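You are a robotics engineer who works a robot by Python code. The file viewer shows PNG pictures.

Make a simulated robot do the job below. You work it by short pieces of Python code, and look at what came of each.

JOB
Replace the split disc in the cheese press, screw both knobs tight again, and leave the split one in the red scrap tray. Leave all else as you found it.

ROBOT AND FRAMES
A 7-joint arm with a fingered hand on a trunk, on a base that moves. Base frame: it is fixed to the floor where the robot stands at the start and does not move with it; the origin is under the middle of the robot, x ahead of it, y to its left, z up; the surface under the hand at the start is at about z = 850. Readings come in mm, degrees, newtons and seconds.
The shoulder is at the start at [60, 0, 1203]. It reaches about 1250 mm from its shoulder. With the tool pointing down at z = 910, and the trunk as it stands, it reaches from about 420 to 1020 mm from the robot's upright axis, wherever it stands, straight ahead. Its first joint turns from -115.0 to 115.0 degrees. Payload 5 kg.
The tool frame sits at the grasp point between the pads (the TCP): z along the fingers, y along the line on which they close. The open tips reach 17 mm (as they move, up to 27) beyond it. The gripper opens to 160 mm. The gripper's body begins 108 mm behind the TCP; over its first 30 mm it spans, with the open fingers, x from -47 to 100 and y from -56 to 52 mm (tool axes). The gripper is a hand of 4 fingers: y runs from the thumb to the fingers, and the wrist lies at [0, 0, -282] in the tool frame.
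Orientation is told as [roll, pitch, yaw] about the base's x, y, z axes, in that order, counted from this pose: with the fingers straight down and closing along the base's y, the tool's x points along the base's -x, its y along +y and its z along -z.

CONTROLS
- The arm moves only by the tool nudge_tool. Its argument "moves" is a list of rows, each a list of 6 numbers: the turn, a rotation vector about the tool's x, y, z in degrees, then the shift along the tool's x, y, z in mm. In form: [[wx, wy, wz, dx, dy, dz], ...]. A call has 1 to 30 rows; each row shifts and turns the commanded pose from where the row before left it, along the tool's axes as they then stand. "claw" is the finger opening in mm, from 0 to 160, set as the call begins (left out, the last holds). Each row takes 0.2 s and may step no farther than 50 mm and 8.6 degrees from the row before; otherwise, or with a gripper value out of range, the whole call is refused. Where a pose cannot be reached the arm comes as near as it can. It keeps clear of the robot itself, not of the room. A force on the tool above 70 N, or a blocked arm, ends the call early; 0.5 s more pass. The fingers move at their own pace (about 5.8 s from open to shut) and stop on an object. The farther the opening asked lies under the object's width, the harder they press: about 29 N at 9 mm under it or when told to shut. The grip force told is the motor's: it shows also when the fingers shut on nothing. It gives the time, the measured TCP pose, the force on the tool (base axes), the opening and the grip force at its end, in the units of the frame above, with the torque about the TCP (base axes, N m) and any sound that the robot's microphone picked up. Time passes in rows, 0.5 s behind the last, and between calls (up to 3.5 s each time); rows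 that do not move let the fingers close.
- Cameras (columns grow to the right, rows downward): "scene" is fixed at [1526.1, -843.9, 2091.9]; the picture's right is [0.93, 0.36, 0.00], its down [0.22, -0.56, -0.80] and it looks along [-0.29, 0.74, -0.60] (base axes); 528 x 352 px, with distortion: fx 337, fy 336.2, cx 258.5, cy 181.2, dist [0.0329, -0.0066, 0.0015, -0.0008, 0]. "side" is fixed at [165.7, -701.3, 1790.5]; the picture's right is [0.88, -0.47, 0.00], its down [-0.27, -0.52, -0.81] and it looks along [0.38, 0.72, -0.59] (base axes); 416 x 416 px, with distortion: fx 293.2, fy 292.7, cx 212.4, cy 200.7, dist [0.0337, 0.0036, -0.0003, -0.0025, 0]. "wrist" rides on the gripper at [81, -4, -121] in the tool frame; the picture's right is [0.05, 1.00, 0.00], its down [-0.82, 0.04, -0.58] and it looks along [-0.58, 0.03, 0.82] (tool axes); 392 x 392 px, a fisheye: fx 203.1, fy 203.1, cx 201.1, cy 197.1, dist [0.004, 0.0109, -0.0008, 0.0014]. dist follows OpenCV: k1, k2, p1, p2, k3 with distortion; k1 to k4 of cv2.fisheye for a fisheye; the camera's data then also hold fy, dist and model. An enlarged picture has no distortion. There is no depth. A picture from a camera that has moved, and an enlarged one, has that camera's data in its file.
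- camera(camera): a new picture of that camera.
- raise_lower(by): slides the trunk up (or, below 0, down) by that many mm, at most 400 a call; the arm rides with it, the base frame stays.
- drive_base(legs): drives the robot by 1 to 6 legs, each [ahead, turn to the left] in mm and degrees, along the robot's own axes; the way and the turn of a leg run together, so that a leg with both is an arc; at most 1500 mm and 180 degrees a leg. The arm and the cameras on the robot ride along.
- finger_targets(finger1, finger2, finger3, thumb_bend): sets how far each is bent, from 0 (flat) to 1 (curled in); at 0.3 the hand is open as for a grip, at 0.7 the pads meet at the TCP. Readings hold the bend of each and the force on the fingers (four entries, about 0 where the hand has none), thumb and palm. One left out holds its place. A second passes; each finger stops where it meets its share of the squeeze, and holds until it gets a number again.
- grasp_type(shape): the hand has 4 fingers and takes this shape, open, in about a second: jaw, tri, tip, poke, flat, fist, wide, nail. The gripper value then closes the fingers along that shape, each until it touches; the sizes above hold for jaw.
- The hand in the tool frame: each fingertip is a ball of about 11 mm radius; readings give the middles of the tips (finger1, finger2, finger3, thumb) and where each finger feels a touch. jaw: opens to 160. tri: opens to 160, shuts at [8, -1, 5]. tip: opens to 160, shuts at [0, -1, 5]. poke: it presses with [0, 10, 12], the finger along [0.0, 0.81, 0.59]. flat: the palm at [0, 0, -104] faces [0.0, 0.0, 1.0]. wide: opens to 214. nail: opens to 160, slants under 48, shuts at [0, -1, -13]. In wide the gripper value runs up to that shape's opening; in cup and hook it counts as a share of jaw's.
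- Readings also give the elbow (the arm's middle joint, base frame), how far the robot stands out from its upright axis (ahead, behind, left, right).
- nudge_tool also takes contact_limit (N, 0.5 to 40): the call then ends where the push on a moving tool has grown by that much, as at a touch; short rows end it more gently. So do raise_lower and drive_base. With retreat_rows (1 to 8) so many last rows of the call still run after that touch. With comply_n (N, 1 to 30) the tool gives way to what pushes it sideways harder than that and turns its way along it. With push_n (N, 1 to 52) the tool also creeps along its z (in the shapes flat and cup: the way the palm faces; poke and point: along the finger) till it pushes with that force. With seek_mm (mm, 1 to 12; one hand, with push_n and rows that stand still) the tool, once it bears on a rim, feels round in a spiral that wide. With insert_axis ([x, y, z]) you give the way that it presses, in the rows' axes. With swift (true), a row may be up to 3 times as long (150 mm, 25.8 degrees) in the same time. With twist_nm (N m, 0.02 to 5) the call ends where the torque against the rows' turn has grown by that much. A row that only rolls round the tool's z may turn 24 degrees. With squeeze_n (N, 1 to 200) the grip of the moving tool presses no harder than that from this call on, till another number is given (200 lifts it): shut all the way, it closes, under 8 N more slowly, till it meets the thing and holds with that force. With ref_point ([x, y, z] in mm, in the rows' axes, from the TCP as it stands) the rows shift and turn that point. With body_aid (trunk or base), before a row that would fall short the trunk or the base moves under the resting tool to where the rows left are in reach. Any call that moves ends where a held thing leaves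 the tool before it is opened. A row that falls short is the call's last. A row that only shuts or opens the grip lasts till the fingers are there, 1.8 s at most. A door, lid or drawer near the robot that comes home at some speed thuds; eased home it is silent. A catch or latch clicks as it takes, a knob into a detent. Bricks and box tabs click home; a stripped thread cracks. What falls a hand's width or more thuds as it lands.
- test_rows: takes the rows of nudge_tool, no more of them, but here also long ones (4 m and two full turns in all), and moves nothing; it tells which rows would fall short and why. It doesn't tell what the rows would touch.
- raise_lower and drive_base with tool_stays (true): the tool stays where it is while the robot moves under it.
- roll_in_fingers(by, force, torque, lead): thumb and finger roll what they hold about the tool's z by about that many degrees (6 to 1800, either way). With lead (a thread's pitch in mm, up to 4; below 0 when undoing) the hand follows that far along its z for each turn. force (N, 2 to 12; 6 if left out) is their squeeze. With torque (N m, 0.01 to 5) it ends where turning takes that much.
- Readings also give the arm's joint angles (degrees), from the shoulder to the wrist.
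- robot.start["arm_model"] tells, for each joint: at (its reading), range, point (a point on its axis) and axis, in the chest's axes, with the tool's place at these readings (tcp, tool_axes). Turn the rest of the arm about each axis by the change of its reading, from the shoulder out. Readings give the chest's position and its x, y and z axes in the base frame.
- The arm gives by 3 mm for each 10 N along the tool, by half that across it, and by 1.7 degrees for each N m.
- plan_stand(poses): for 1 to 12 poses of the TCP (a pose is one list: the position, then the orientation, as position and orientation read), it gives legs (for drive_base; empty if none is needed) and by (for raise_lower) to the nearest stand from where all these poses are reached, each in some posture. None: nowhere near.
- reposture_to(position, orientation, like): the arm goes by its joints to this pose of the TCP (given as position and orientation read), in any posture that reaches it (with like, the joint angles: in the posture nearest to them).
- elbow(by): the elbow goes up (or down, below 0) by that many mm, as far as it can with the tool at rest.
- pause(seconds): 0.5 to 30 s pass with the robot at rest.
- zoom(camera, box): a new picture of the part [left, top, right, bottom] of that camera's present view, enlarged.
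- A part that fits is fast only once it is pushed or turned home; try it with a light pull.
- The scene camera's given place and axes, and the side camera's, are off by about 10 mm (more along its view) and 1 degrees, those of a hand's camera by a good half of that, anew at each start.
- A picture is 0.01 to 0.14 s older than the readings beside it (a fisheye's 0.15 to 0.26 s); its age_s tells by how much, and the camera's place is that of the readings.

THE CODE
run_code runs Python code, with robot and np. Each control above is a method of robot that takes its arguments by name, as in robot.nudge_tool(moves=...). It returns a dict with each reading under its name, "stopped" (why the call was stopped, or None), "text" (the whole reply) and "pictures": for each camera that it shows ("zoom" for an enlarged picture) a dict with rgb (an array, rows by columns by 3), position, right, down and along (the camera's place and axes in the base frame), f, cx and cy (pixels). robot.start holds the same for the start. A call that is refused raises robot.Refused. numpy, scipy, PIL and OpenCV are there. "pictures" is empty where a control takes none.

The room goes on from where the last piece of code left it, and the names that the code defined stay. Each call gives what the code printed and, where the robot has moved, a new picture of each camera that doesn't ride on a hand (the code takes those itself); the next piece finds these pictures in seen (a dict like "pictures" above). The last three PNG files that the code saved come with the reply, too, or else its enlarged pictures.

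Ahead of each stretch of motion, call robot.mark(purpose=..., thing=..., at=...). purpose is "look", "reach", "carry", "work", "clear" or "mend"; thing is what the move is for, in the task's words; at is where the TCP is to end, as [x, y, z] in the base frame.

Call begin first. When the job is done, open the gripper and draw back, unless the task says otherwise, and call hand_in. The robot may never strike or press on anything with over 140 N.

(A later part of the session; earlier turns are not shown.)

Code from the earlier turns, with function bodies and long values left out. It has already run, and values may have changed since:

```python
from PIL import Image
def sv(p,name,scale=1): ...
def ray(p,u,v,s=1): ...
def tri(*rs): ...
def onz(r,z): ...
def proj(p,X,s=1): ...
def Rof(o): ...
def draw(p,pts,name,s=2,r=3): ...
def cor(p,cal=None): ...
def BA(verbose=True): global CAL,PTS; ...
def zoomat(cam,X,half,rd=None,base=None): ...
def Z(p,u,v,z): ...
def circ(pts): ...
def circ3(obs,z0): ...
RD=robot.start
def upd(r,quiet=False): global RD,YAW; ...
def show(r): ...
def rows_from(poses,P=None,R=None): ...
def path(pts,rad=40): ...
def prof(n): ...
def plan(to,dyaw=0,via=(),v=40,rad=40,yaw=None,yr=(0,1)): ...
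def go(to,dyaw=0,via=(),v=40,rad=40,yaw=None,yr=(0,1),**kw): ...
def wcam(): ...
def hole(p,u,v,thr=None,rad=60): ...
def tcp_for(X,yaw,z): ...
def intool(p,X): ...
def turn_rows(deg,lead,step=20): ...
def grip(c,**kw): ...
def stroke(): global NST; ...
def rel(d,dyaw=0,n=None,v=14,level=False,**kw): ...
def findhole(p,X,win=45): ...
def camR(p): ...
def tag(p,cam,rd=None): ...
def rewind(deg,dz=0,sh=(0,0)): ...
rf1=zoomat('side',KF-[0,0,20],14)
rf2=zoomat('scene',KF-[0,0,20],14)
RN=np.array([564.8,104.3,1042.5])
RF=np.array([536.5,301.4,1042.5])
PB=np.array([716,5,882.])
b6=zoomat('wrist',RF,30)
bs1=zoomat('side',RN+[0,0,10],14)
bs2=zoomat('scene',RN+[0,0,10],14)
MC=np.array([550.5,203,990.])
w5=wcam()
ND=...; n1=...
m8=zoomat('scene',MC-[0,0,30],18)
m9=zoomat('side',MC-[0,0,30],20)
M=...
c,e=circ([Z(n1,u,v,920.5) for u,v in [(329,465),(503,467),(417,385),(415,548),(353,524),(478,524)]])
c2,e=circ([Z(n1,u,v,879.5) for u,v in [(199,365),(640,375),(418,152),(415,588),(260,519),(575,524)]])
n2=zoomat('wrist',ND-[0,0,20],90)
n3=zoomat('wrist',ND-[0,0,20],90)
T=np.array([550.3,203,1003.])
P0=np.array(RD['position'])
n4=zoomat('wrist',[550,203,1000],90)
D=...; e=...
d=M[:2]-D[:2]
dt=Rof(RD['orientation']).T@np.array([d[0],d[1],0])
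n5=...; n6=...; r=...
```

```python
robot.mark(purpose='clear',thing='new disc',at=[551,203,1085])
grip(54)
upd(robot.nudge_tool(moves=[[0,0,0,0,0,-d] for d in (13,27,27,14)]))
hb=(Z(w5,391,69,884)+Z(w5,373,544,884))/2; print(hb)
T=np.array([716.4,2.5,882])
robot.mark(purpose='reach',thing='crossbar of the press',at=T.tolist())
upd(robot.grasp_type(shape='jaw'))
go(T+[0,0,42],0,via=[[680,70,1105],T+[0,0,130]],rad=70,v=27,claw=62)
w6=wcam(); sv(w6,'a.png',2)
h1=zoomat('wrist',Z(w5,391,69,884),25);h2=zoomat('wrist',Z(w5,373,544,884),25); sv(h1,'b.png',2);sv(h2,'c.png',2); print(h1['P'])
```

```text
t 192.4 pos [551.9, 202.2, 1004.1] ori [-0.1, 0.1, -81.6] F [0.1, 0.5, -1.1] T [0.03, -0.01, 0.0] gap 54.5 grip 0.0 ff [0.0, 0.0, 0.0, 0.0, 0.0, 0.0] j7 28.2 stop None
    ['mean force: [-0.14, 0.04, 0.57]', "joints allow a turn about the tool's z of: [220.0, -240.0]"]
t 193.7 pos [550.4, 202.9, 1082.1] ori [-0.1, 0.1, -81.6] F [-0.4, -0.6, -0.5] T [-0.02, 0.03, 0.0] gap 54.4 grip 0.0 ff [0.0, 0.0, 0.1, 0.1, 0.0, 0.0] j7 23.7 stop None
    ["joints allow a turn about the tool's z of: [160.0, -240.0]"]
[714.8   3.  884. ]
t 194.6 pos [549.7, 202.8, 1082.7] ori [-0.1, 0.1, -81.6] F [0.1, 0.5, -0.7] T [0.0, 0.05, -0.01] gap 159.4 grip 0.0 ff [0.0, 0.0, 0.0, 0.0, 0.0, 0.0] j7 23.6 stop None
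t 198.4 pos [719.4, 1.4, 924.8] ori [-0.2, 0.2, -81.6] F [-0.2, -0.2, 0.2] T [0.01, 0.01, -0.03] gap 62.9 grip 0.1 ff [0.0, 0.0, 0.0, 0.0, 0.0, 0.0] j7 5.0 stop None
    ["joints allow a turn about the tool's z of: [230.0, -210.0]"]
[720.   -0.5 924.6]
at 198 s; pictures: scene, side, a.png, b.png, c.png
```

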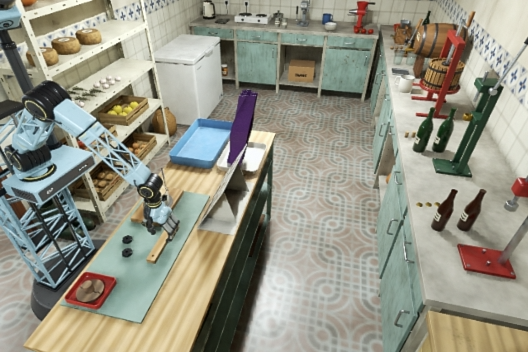

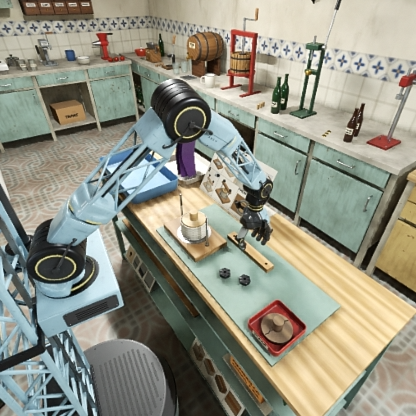

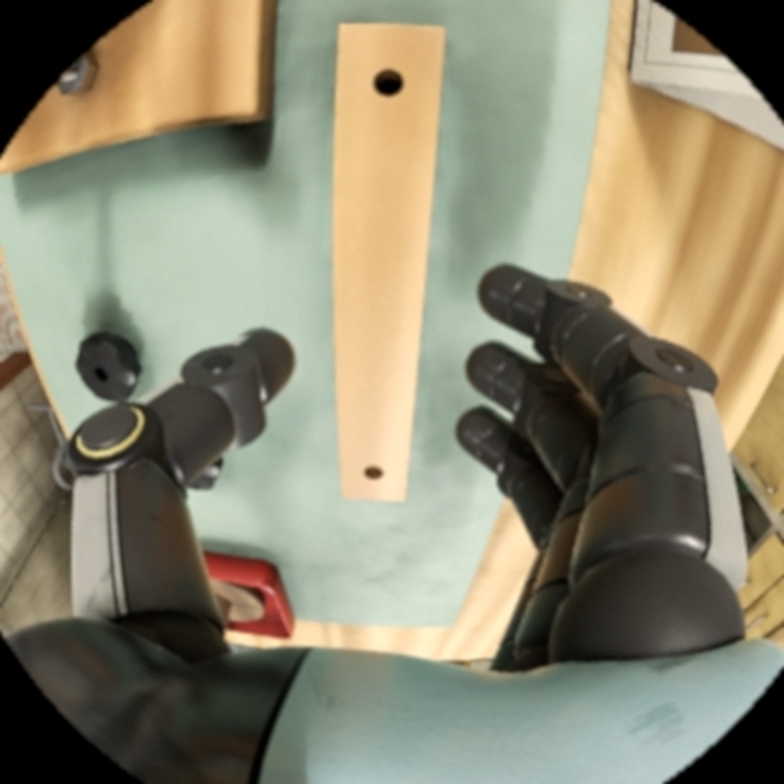

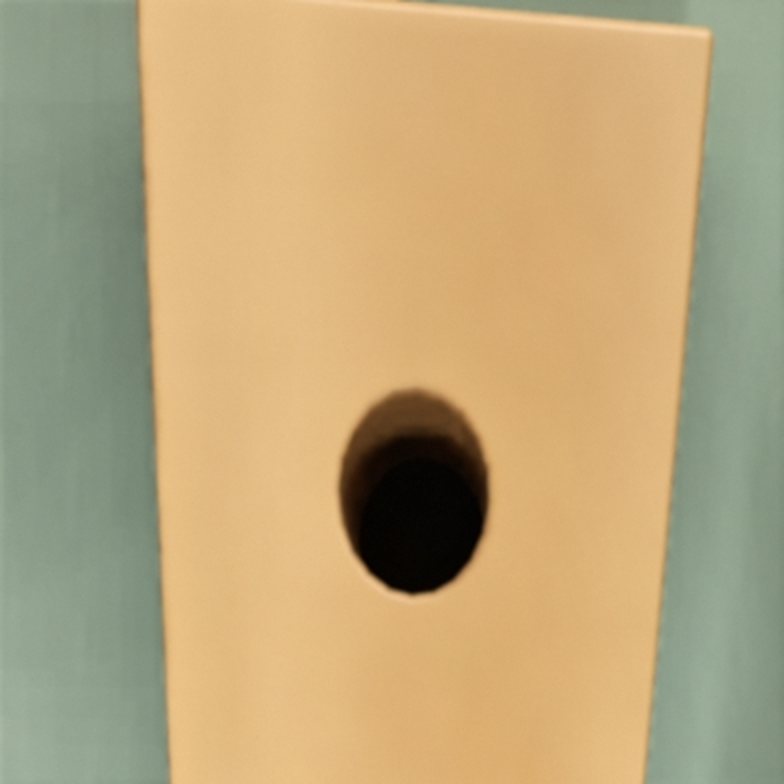

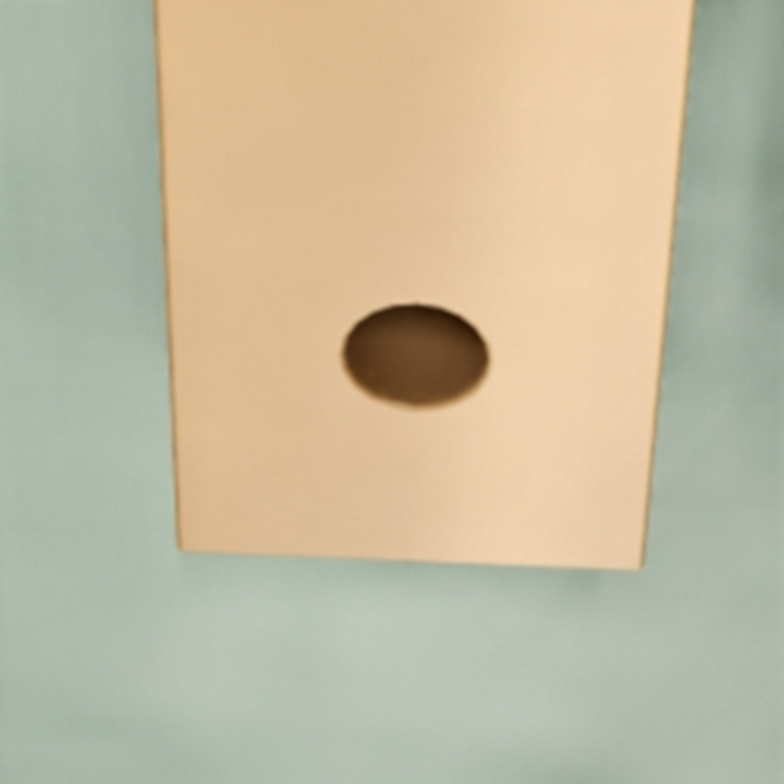

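```python
A=Z(h1,414,492,884);B=Z(h2,416,355,884); print(A,B,np.linalg.norm(A-B)); mid=(A+B)/2
et=h1['R'].T@(B-A); dy=np.degrees(np.arctan2(et[1],-et[0])); print(dy)
dt=h1['R'].T@(np.array([mid[0],mid[1],888])-(h1['P']+h1['R']@np.array([0,-0.5,0]))); print(dt)
rows=[[0,0,-dy/2,dt[0]/2,dt[1]/2,dt[2]*.3],[0,0,-dy/2,dt[0]/2,dt[1]/2,dt[2]*.4],[0,0,0,0,0,dt[2]*.3]]+[[0,0,0,0,0,1.5]]*8+[[0,0,0,0,0,-0.8]]
r=upd(robot.nudge_tool(moves=rows,claw=54,contact_limit=2.5,retreat_rows=1))
if r['position'][2]<885:
    r=grip(28); print(r['fingertips'])
w7=wcam(); sv(w7,'a.png',2)
sv(zoomat('side',PB,32),'b.png',2)
```

```text
[701.5  99.7 884. ] [729.6 -92.4 884. ] 194.06636179393027
-0.1422089236001876
[ 4.6 -3.2 36.6]
t 202.3 pos [714.2, 6.7, 880.3] ori [-0.1, 0.1, -81.6] F [0.5, -0.2, 0.8] T [-0.01, 0.0, 0.0] gap 53.7 grip 0.0 ff [0.0, 0.0, 0.0, 0.0, 0.1, 0.1] j7 6.4 stop None
    ["joints allow a turn about the tool's z of: [230.0, -210.0]", 'a touch in row 10; it went on from row 12']
t 203.5 pos [714.2, 6.8, 880.6] ori [-0.1, 0.1, -81.6] F [0.6, 0.2, 1.2] T [0.03, -0.02, 0.0] gap 38.0 grip 29.2 ff [8.1, 8.0, 8.2, 0.0, 24.4, 0.1] j7 6.3 stop None
    ['mean force: [0.14, -0.07, 0.15]', 'touch: [[30.6, 21.0, 4.5], [-0.2, 19.4, 6.0], [-30.3, 20.0, 6.1], [-0.9, -19.6, 2.8]]', "joints allow a turn about the tool's z of: [230.0, -210.0]"]
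[[29.9, 29.7, 6.3], [0.6, 27.9, 6.0], [-29.7, 26.9, 6.3], [-0.6, -29.1, 3.4]]
at 204 s; pictures: scene, side, a.png, b.png
```

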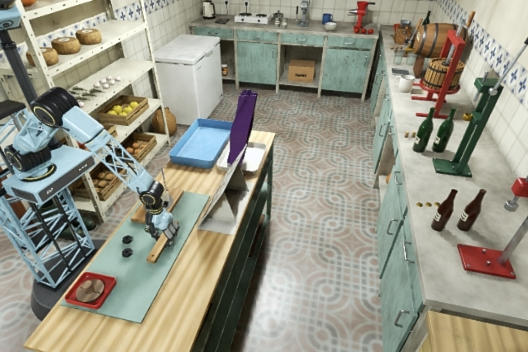

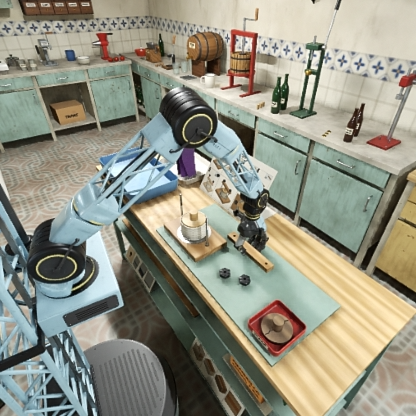

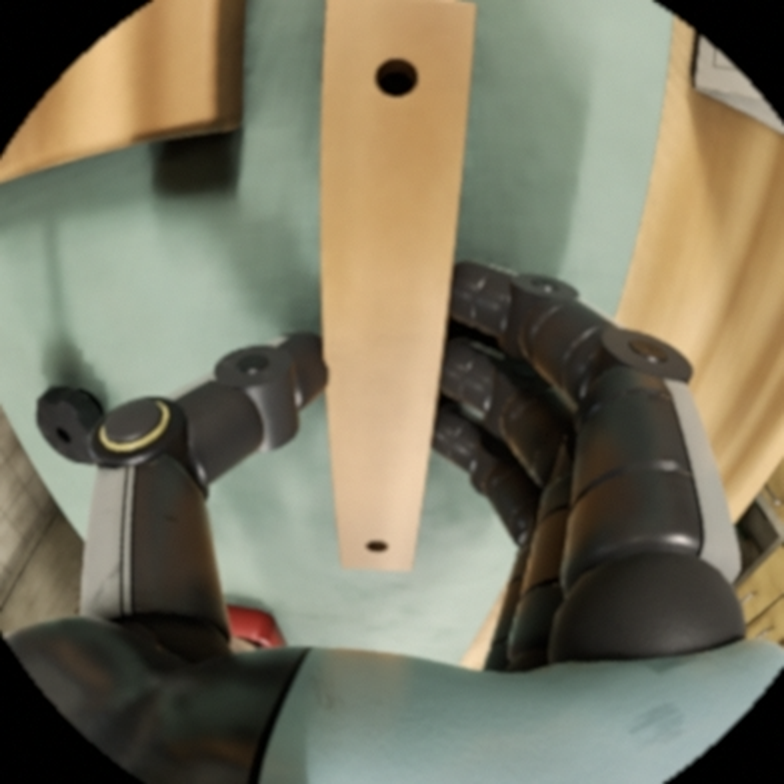

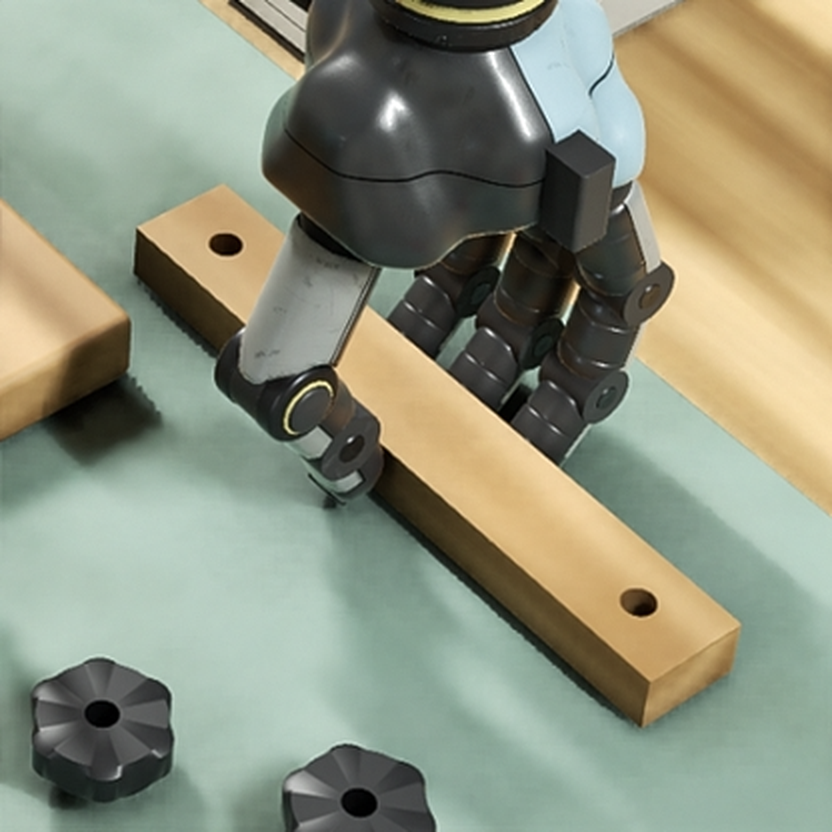

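```python
T=np.array([550.2,204.5,1030.])
robot.mark(purpose='carry',thing='crossbar of the press',at=T.tolist())
P0=np.array(RD['position'])
go(T+[0,0,38],0,via=[P0+[0,0,110],[690,110,1110],T+[0,0,80]],rad=50,v=34); print(RD['fingertips'])
def barlook():
    global c5,c6,cs1,cs2,cs3,cs4
    c5=zoomat('wrist',RN+[0,0,15],30);c6=zoomat('wrist',RF,30)
    cs1=zoomat('side',RN+[0,0,10],14);cs2=zoomat('scene',RN+[0,0,10],14);cs3=zoomat('side',RF+[0,0,10],14);cs4=zoomat('scene',RF+[0,0,10],14)
    pair([b6,c6],'a.png');pair([bs1,cs1],'b.png');pair([cs2,cs4],'c.png')
def pair(ps,name):
    ims=[Image.fromarray(p['rgb']).resize((p['rgb'].shape[1]*2,p['rgb'].shape[0]*2),Image.LANCZOS) for p in ps]
    o=Image.new('RGB',(sum(i.width for i in ims),max(i.height for i in ims)));x=0
    for i in ims:o.paste(i,(x,0));x+=i.width
    o.save(name)
barlook()
for p in (b6,c6,bs1,cs1,bs2,cs2): print(p['f'],p['cx'],p['cy'])
```

```text
t 207.3 pos [549.3, 206.2, 1067.9] ori [0.4, 0.0, -81.6] F [-1.4, -0.5, -2.3] T [0.04, 0.04, 0.02] gap 38.0 grip 28.6 ff [8.5, 8.2, 8.5, 0.1, 25.4, 0.0] j7 24.8 stop None
    ['touch: [[30.2, 21.6, 5.1], [-0.7, 20.7, 5.8], [-30.4, 20.6, 6.0], [0.1, -19.1, 3.2]]', "joints allow a turn about the tool's z of: [220.0, -250.0]"]
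[[29.9, 29.7, 6.3], [-0.1, 28.8, 5.9], [-29.7, 26.9, 6.3], [-0.6, -29.1, 3.4]]
678.5 196.2 874.9
702.3 196.2 871.5
4350.4 288.0 -19.5
4350.4 288.0 -19.5
4255.9 1727.7 53.9
4255.9 1727.7 53.9
at 207 s; pictures: scene, side, a.png, b.png
```

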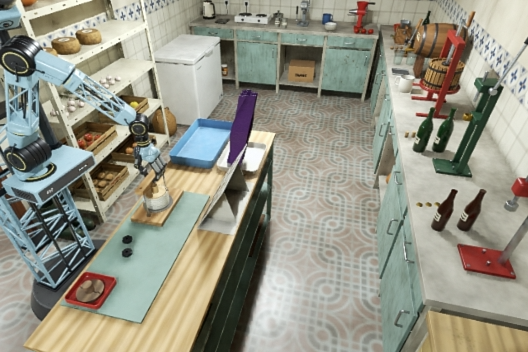

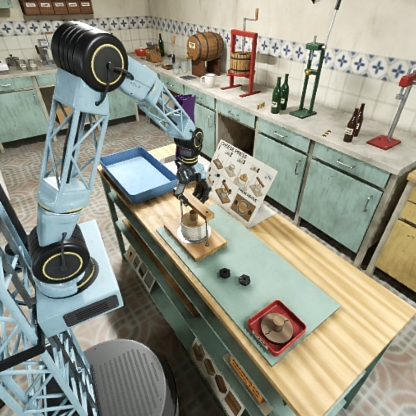

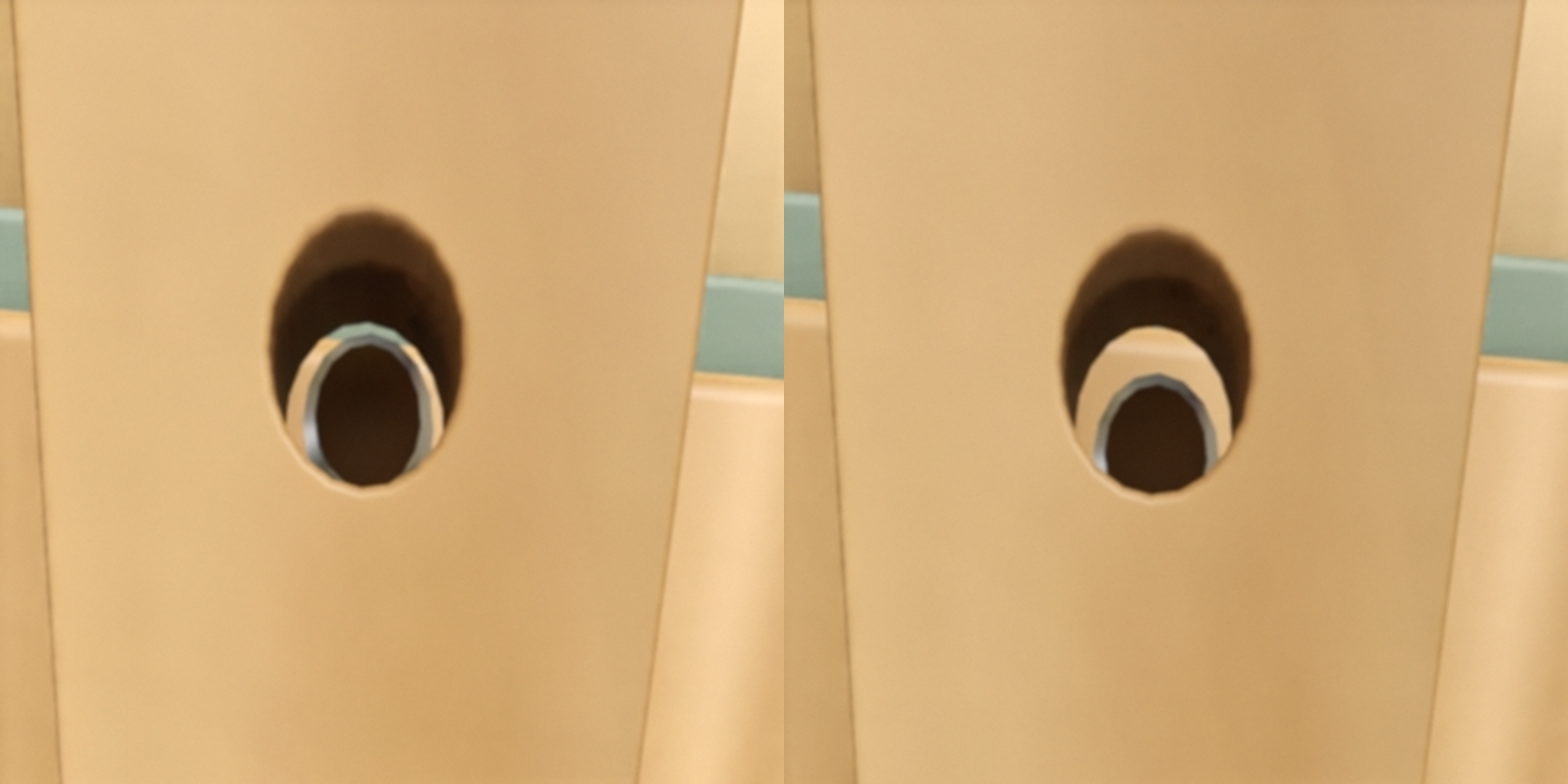

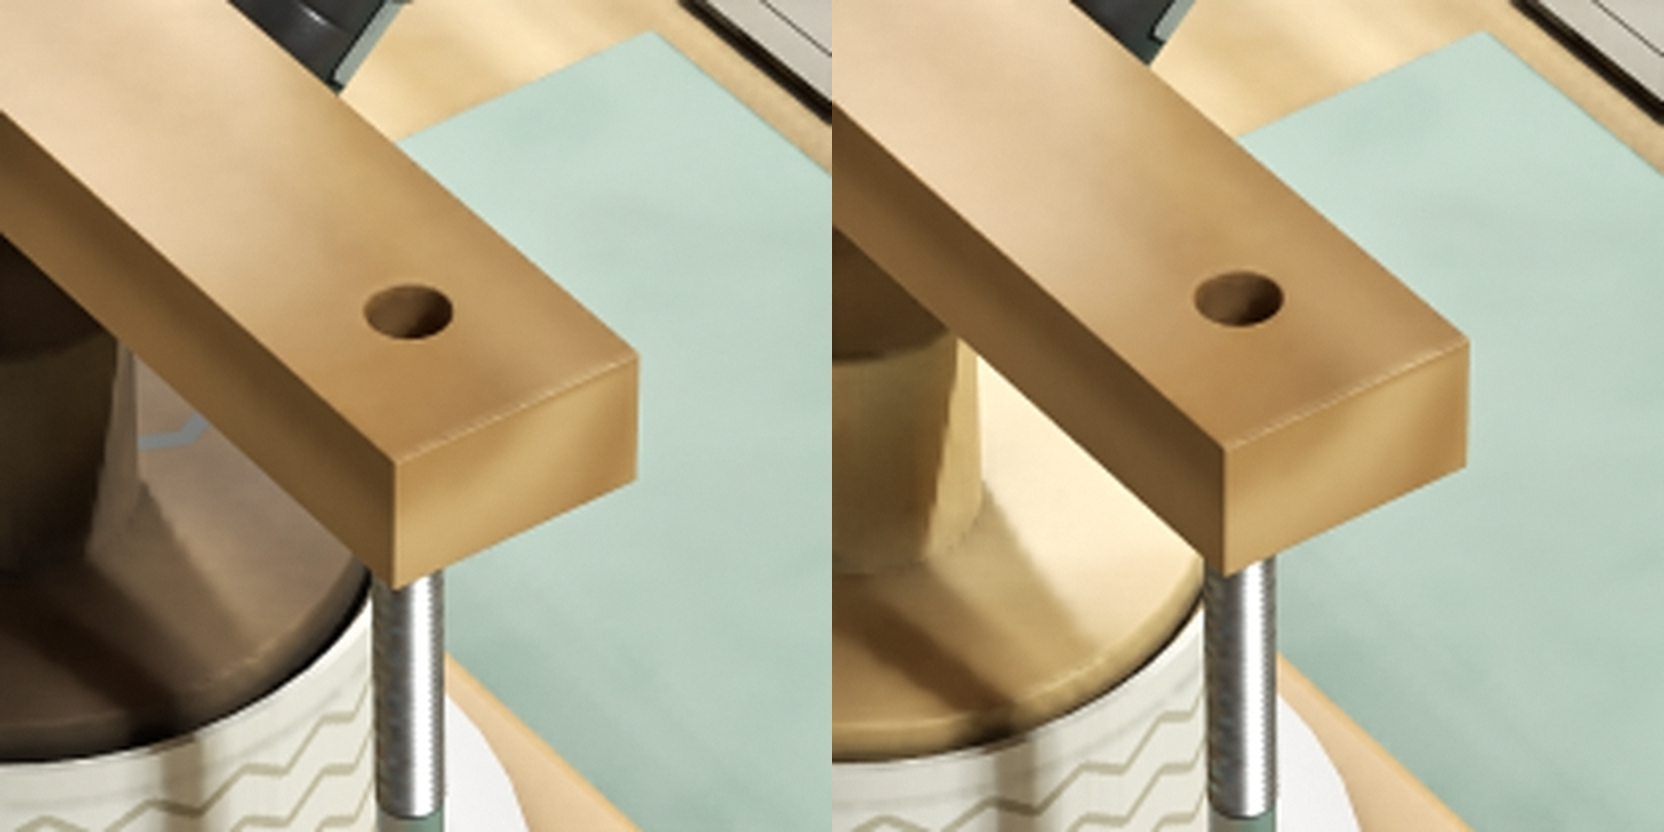

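```python
sv(cs2,'a.png',2);sv(cs4,'b.png',2);sv(cs3,'c.png',2)
```

```text
at 207 s; pictures: a.png, b.png, c.png
```

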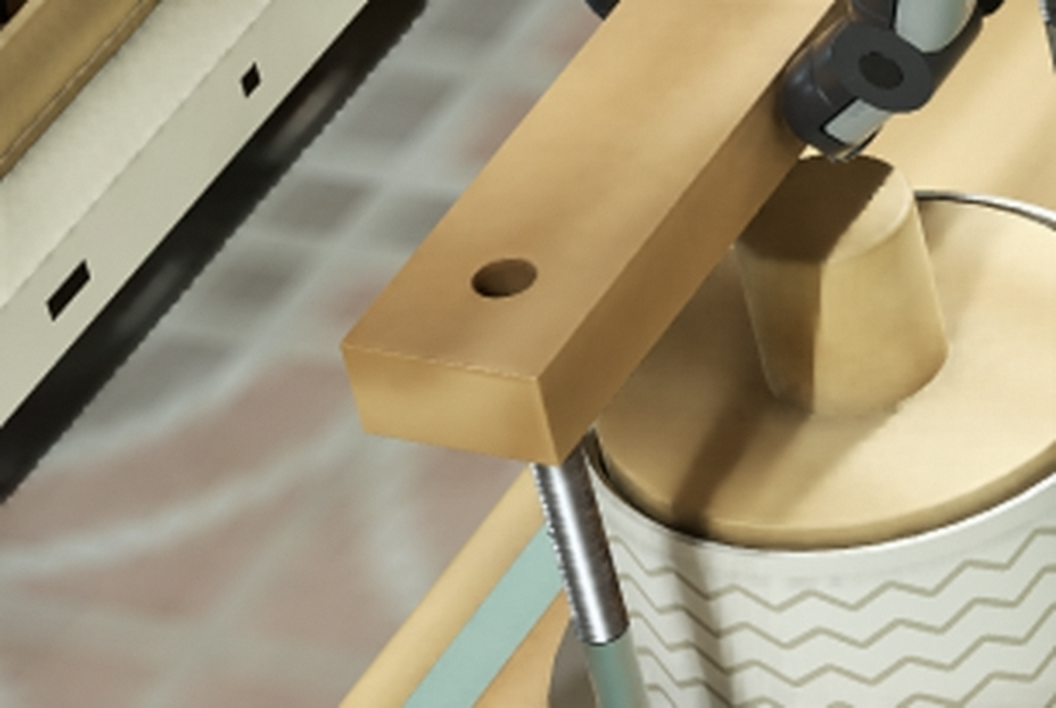

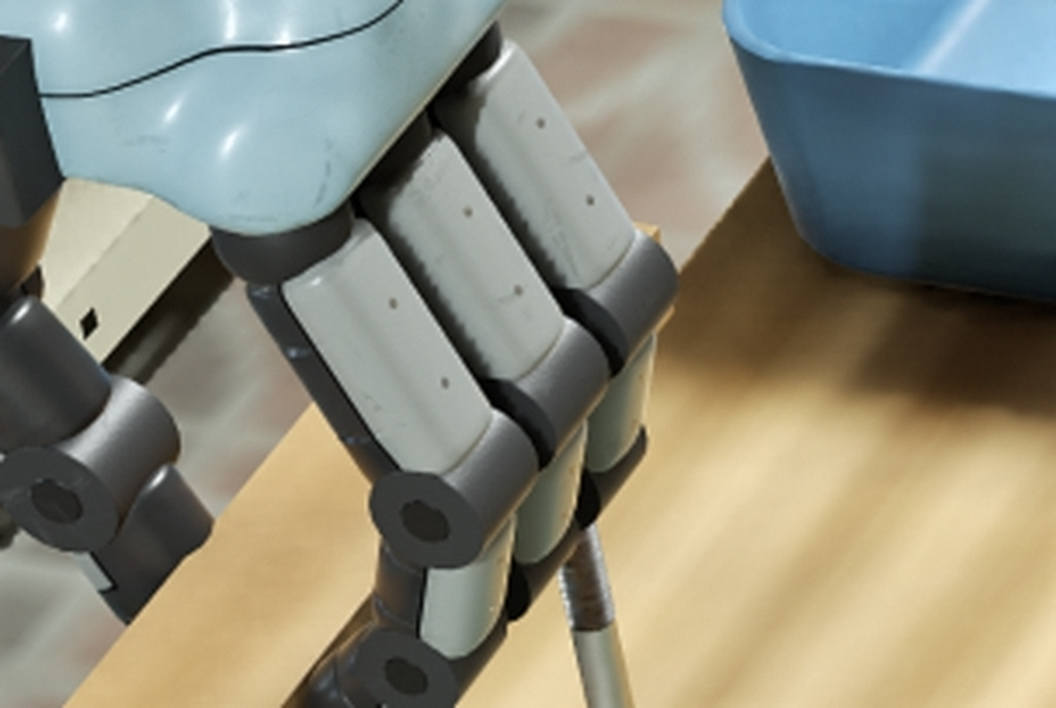

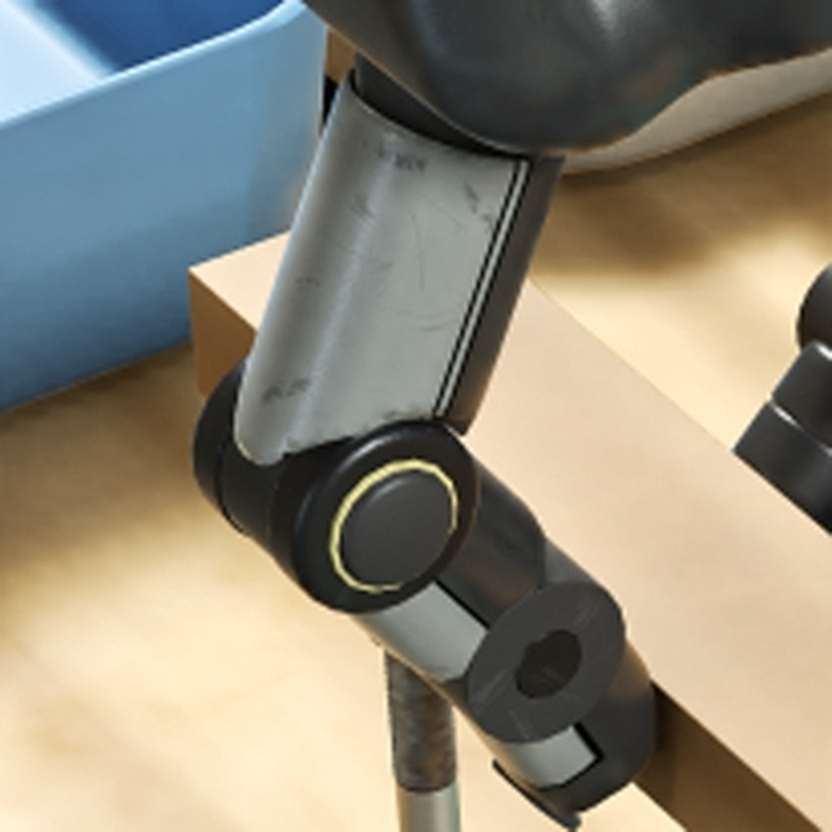

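```python
Hn,e=tri(ray(cor(cs1),1239-832,299,2),ray(cor(cs2),504,277,2)); RNf,e2=tri(ray(cor(m9),678,367,2),ray(cor(m8),264,345,2)); print(Hn,e,RNf,e2)
RFf,e3=tri(ray(cor(rf1),403,396,2),ray(cor(rf2),518,336,2)); print(RFf,e3)
print('ref',tri(ray(cor(bs1),408,312,2),ray(cor(bs2),504,284,2)))
if np.linalg.norm((Hn-RNf)[:2])<1.5:
    r=upd(robot.nudge_tool(moves=[[0,0,0,0,0,2]]*6+[[0,0,0,0,0,4]]*6+[[0,0,0,0,0,1.5]]*5,contact_limit=5))
    sv(zoomat('scene',MC+[0,0,20],28),'a.png',2); sv(zoomat('side',MC+[0,0,20],32),'b.png',2); sv(wcam(),'c.png',2)
```

```text
[ 563.9  102.5 1072. ] [0.5, 0.5] [ 563.7  103.1 1043.3] [0.4, 0.4]
[ 535.5  301.5 1043.2] [0.2, 0.2]
ref (array([ 563.7,  102.1, 1070.4]), [0.3, 0.3])
t 208.9 pos [551.6, 205.6, 1060.8] ori [0.3, 0.0, -81.7] F [0.3, 0.5, -0.6] T [0.01, 0.01, 0.01] gap 38.0 grip 29.0 ff [8.5, 8.2, 8.5, 0.0, 25.4, 0.1] j7 25.0 stop stopped in row 5: the force on the tool changed by as much as was asked; the commanded pose now lies on the row's line, as far along as the tool got
    ['touch: [[29.2, 21.0, 5.1], [0.3, 21.5, 6.1], [-29.9, 20.1, 5.8], [0.8, -19.1, 3.1]]', "joints allow a turn about the tool's z of: [220.0, -240.0]"]
at 209 s; pictures: scene, side, a.png, b.png, c.png
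```

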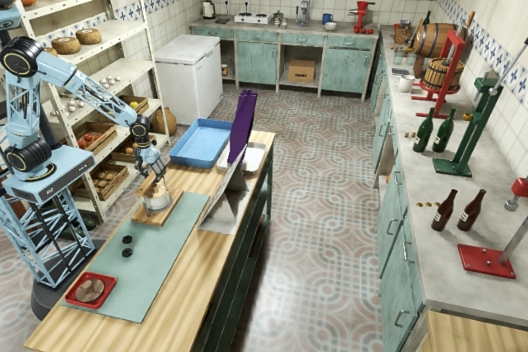

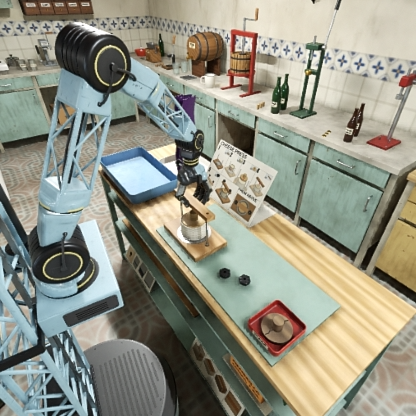

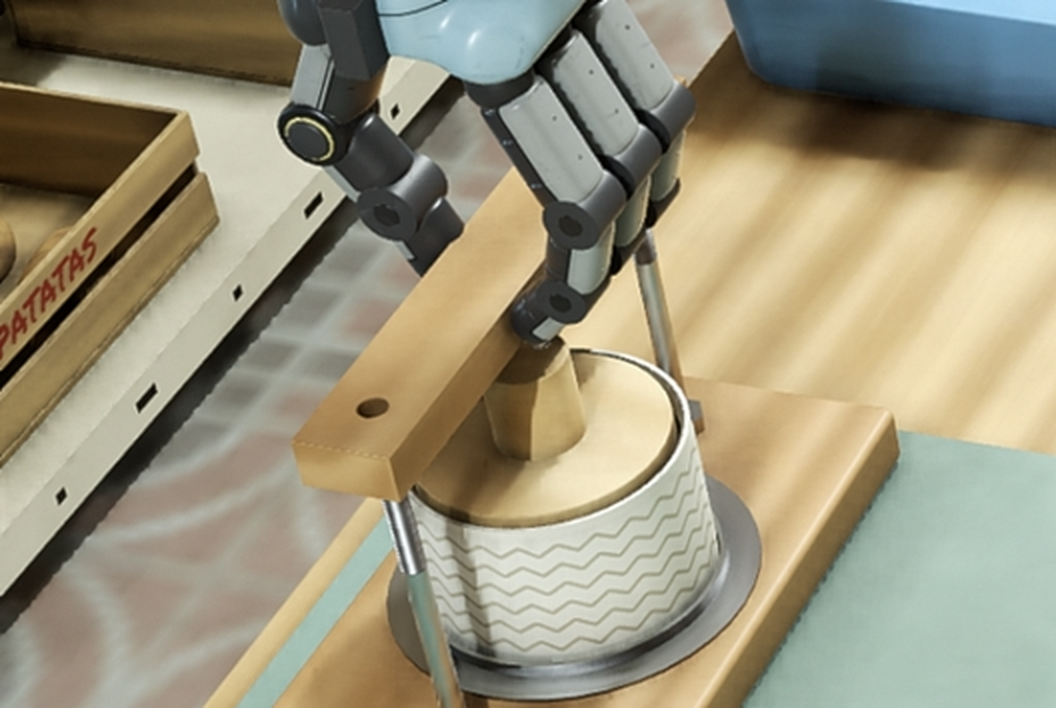

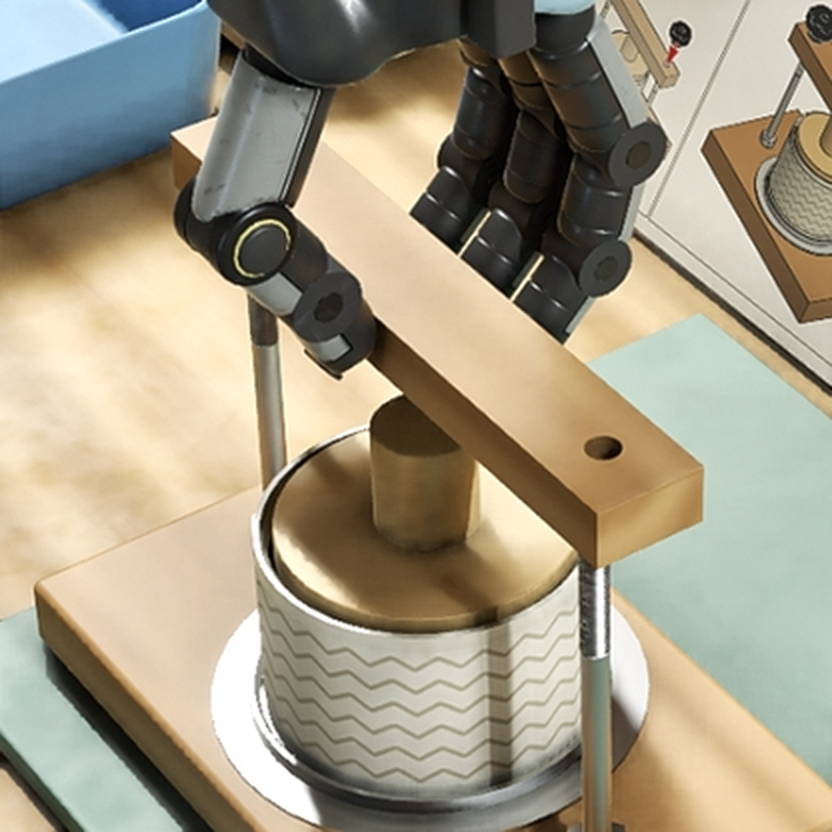

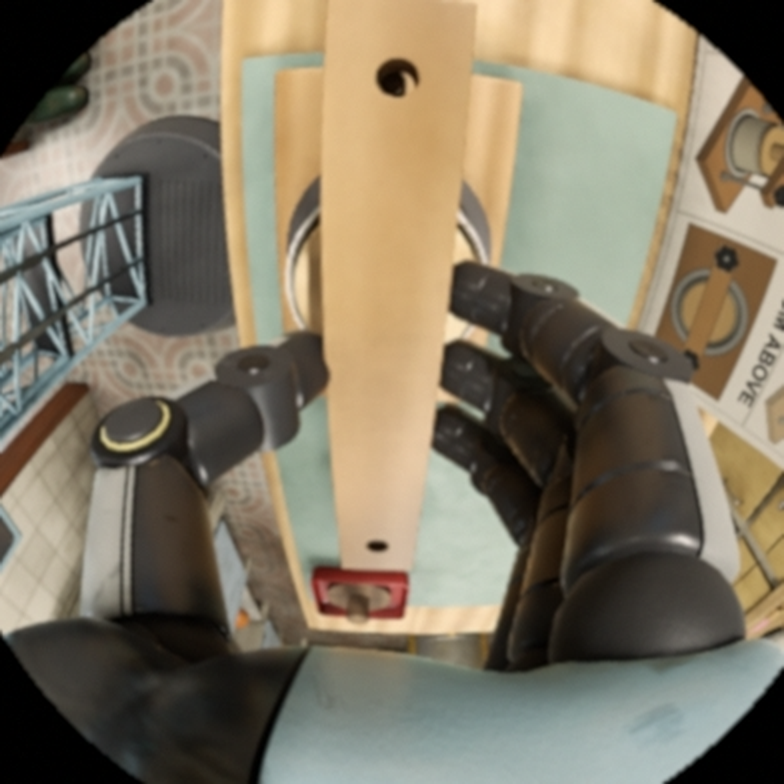

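```python
def barlook():
    global c6,cs1,cs2
    c6=zoomat('wrist',RF,30);cs1=zoomat('side',RN+[0,0,10],14);cs2=zoomat('scene',RN+[0,0,10],14)
    sv(c6,'a.png',2);sv(cs1,'b.png',2);sv(cs2,'c.png',2)
barlook()
```

```text
at 209 s; pictures: a.png, b.png, c.png
```

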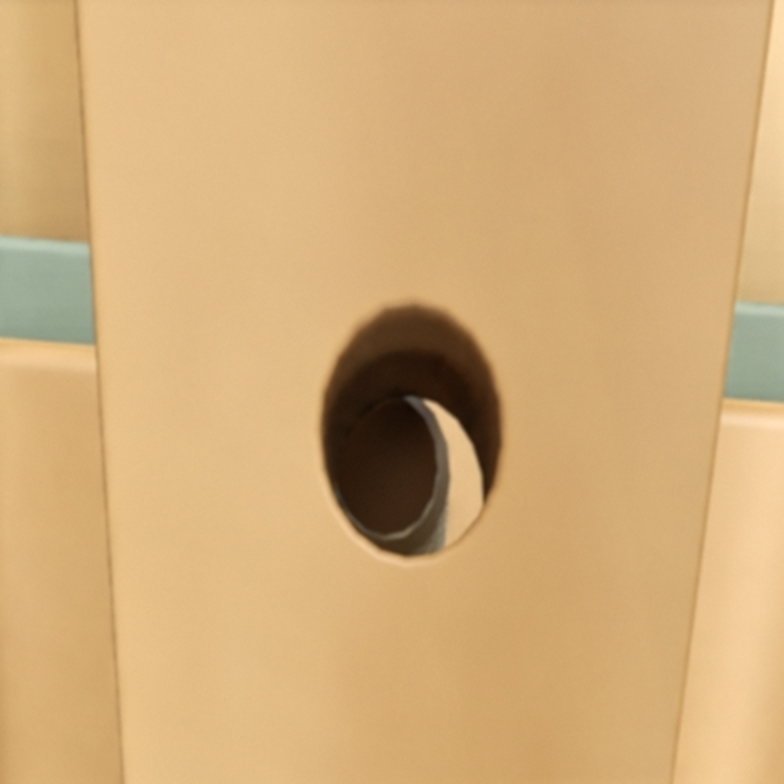

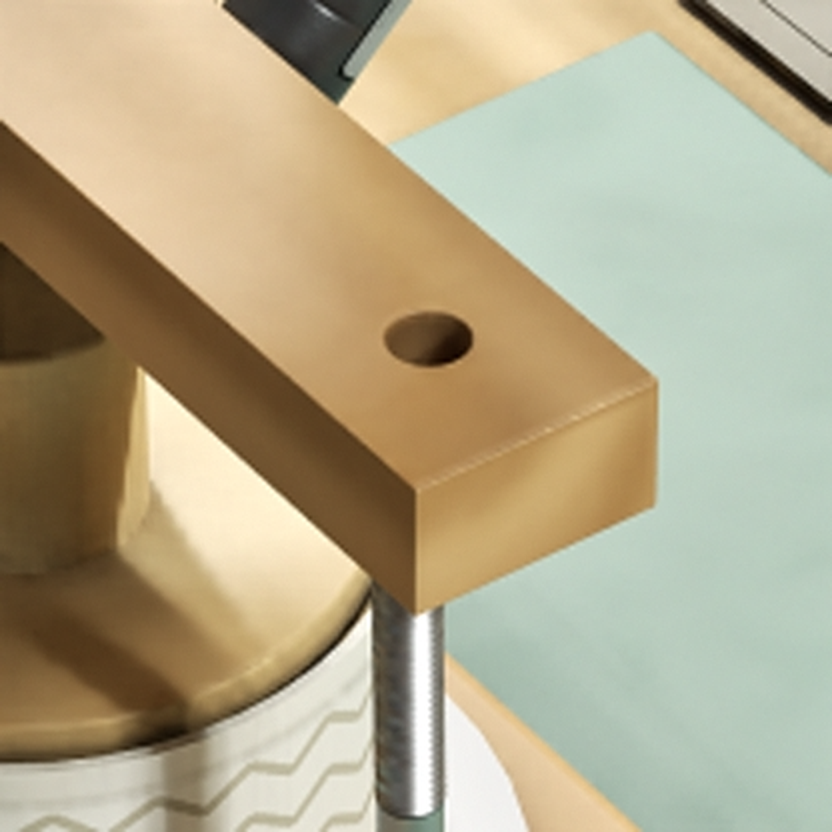

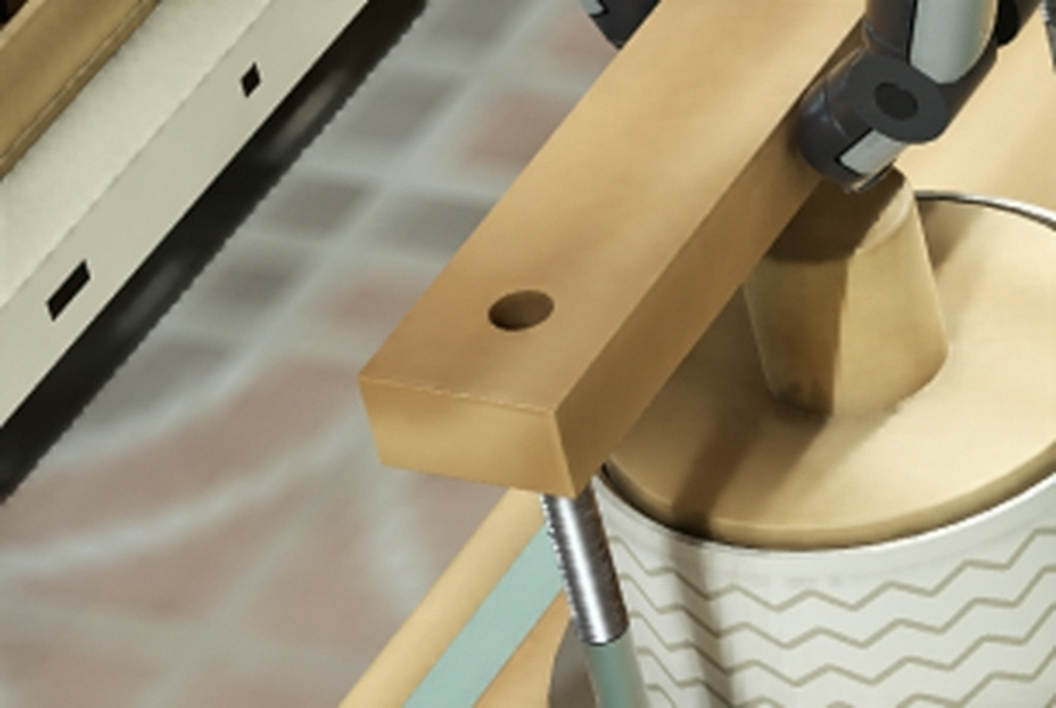

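```python
Hn,e=tri(ray(cor(cs1),428,339,2),ray(cor(cs2),521,310,2)); Rn=Rof(RD['orientation'])
dn=Rn.T@(RNf-Hn); df=Rn.T@(Z(c6,385,467,1043.3)-Z(c6,408,500,1043.3)); print(Hn,dn,df)
dt=(dn+df)/2; wz=np.degrees((df[1]-dn[1])/200); print(dt,wz)
r=upd(robot.nudge_tool(moves=[[0,0,wz,dt[0],dt[1],-0.3],[0,0,0,0,0,1]]+[[0,0,0,0,0,2]]*2+[[0,0,0,0,0,4]]*6+[[0,0,0,0,0,1.5]]*5,contact_limit=5))
sv(zoomat('scene',MC+[0,0,20],28),'a.png',2); sv(zoomat('side',MC+[0,0,20],32),'b.png',2); sv(wcam(),'c.png',2)
```

```text
[ 566.4  101.7 1065.1] [ 1.8 -2.6 21.8] [ 1.8 -1.9 -0. ]
[ 1.8 -2.2 10.9] 0.2113661978154681
t 212.6 pos [550.1, 206.9, 1029.1] ori [0.3, 0.0, -81.7] F [-0.4, 0.3, 0.9] T [0.02, 0.03, -0.01] gap 36.6 grip 27.9 ff [8.1, 8.1, 8.1, 0.1, 24.8, 0.0] j7 26.8 stop stopped in row 15: the force on the tool changed by as much as was asked; the commanded pose now lies on the row's line, as far along as the tool got
    ['touch: [[29.7, 20.1, 6.4], [0.1, 20.0, 6.6], [-30.2, 19.9, 5.7], [-0.4, -20.0, 4.6]]', "joints allow a turn about the tool's z of: [220.0, -240.0]"]
at 213 s; pictures: scene, side, a.png, b.png, c.png
```

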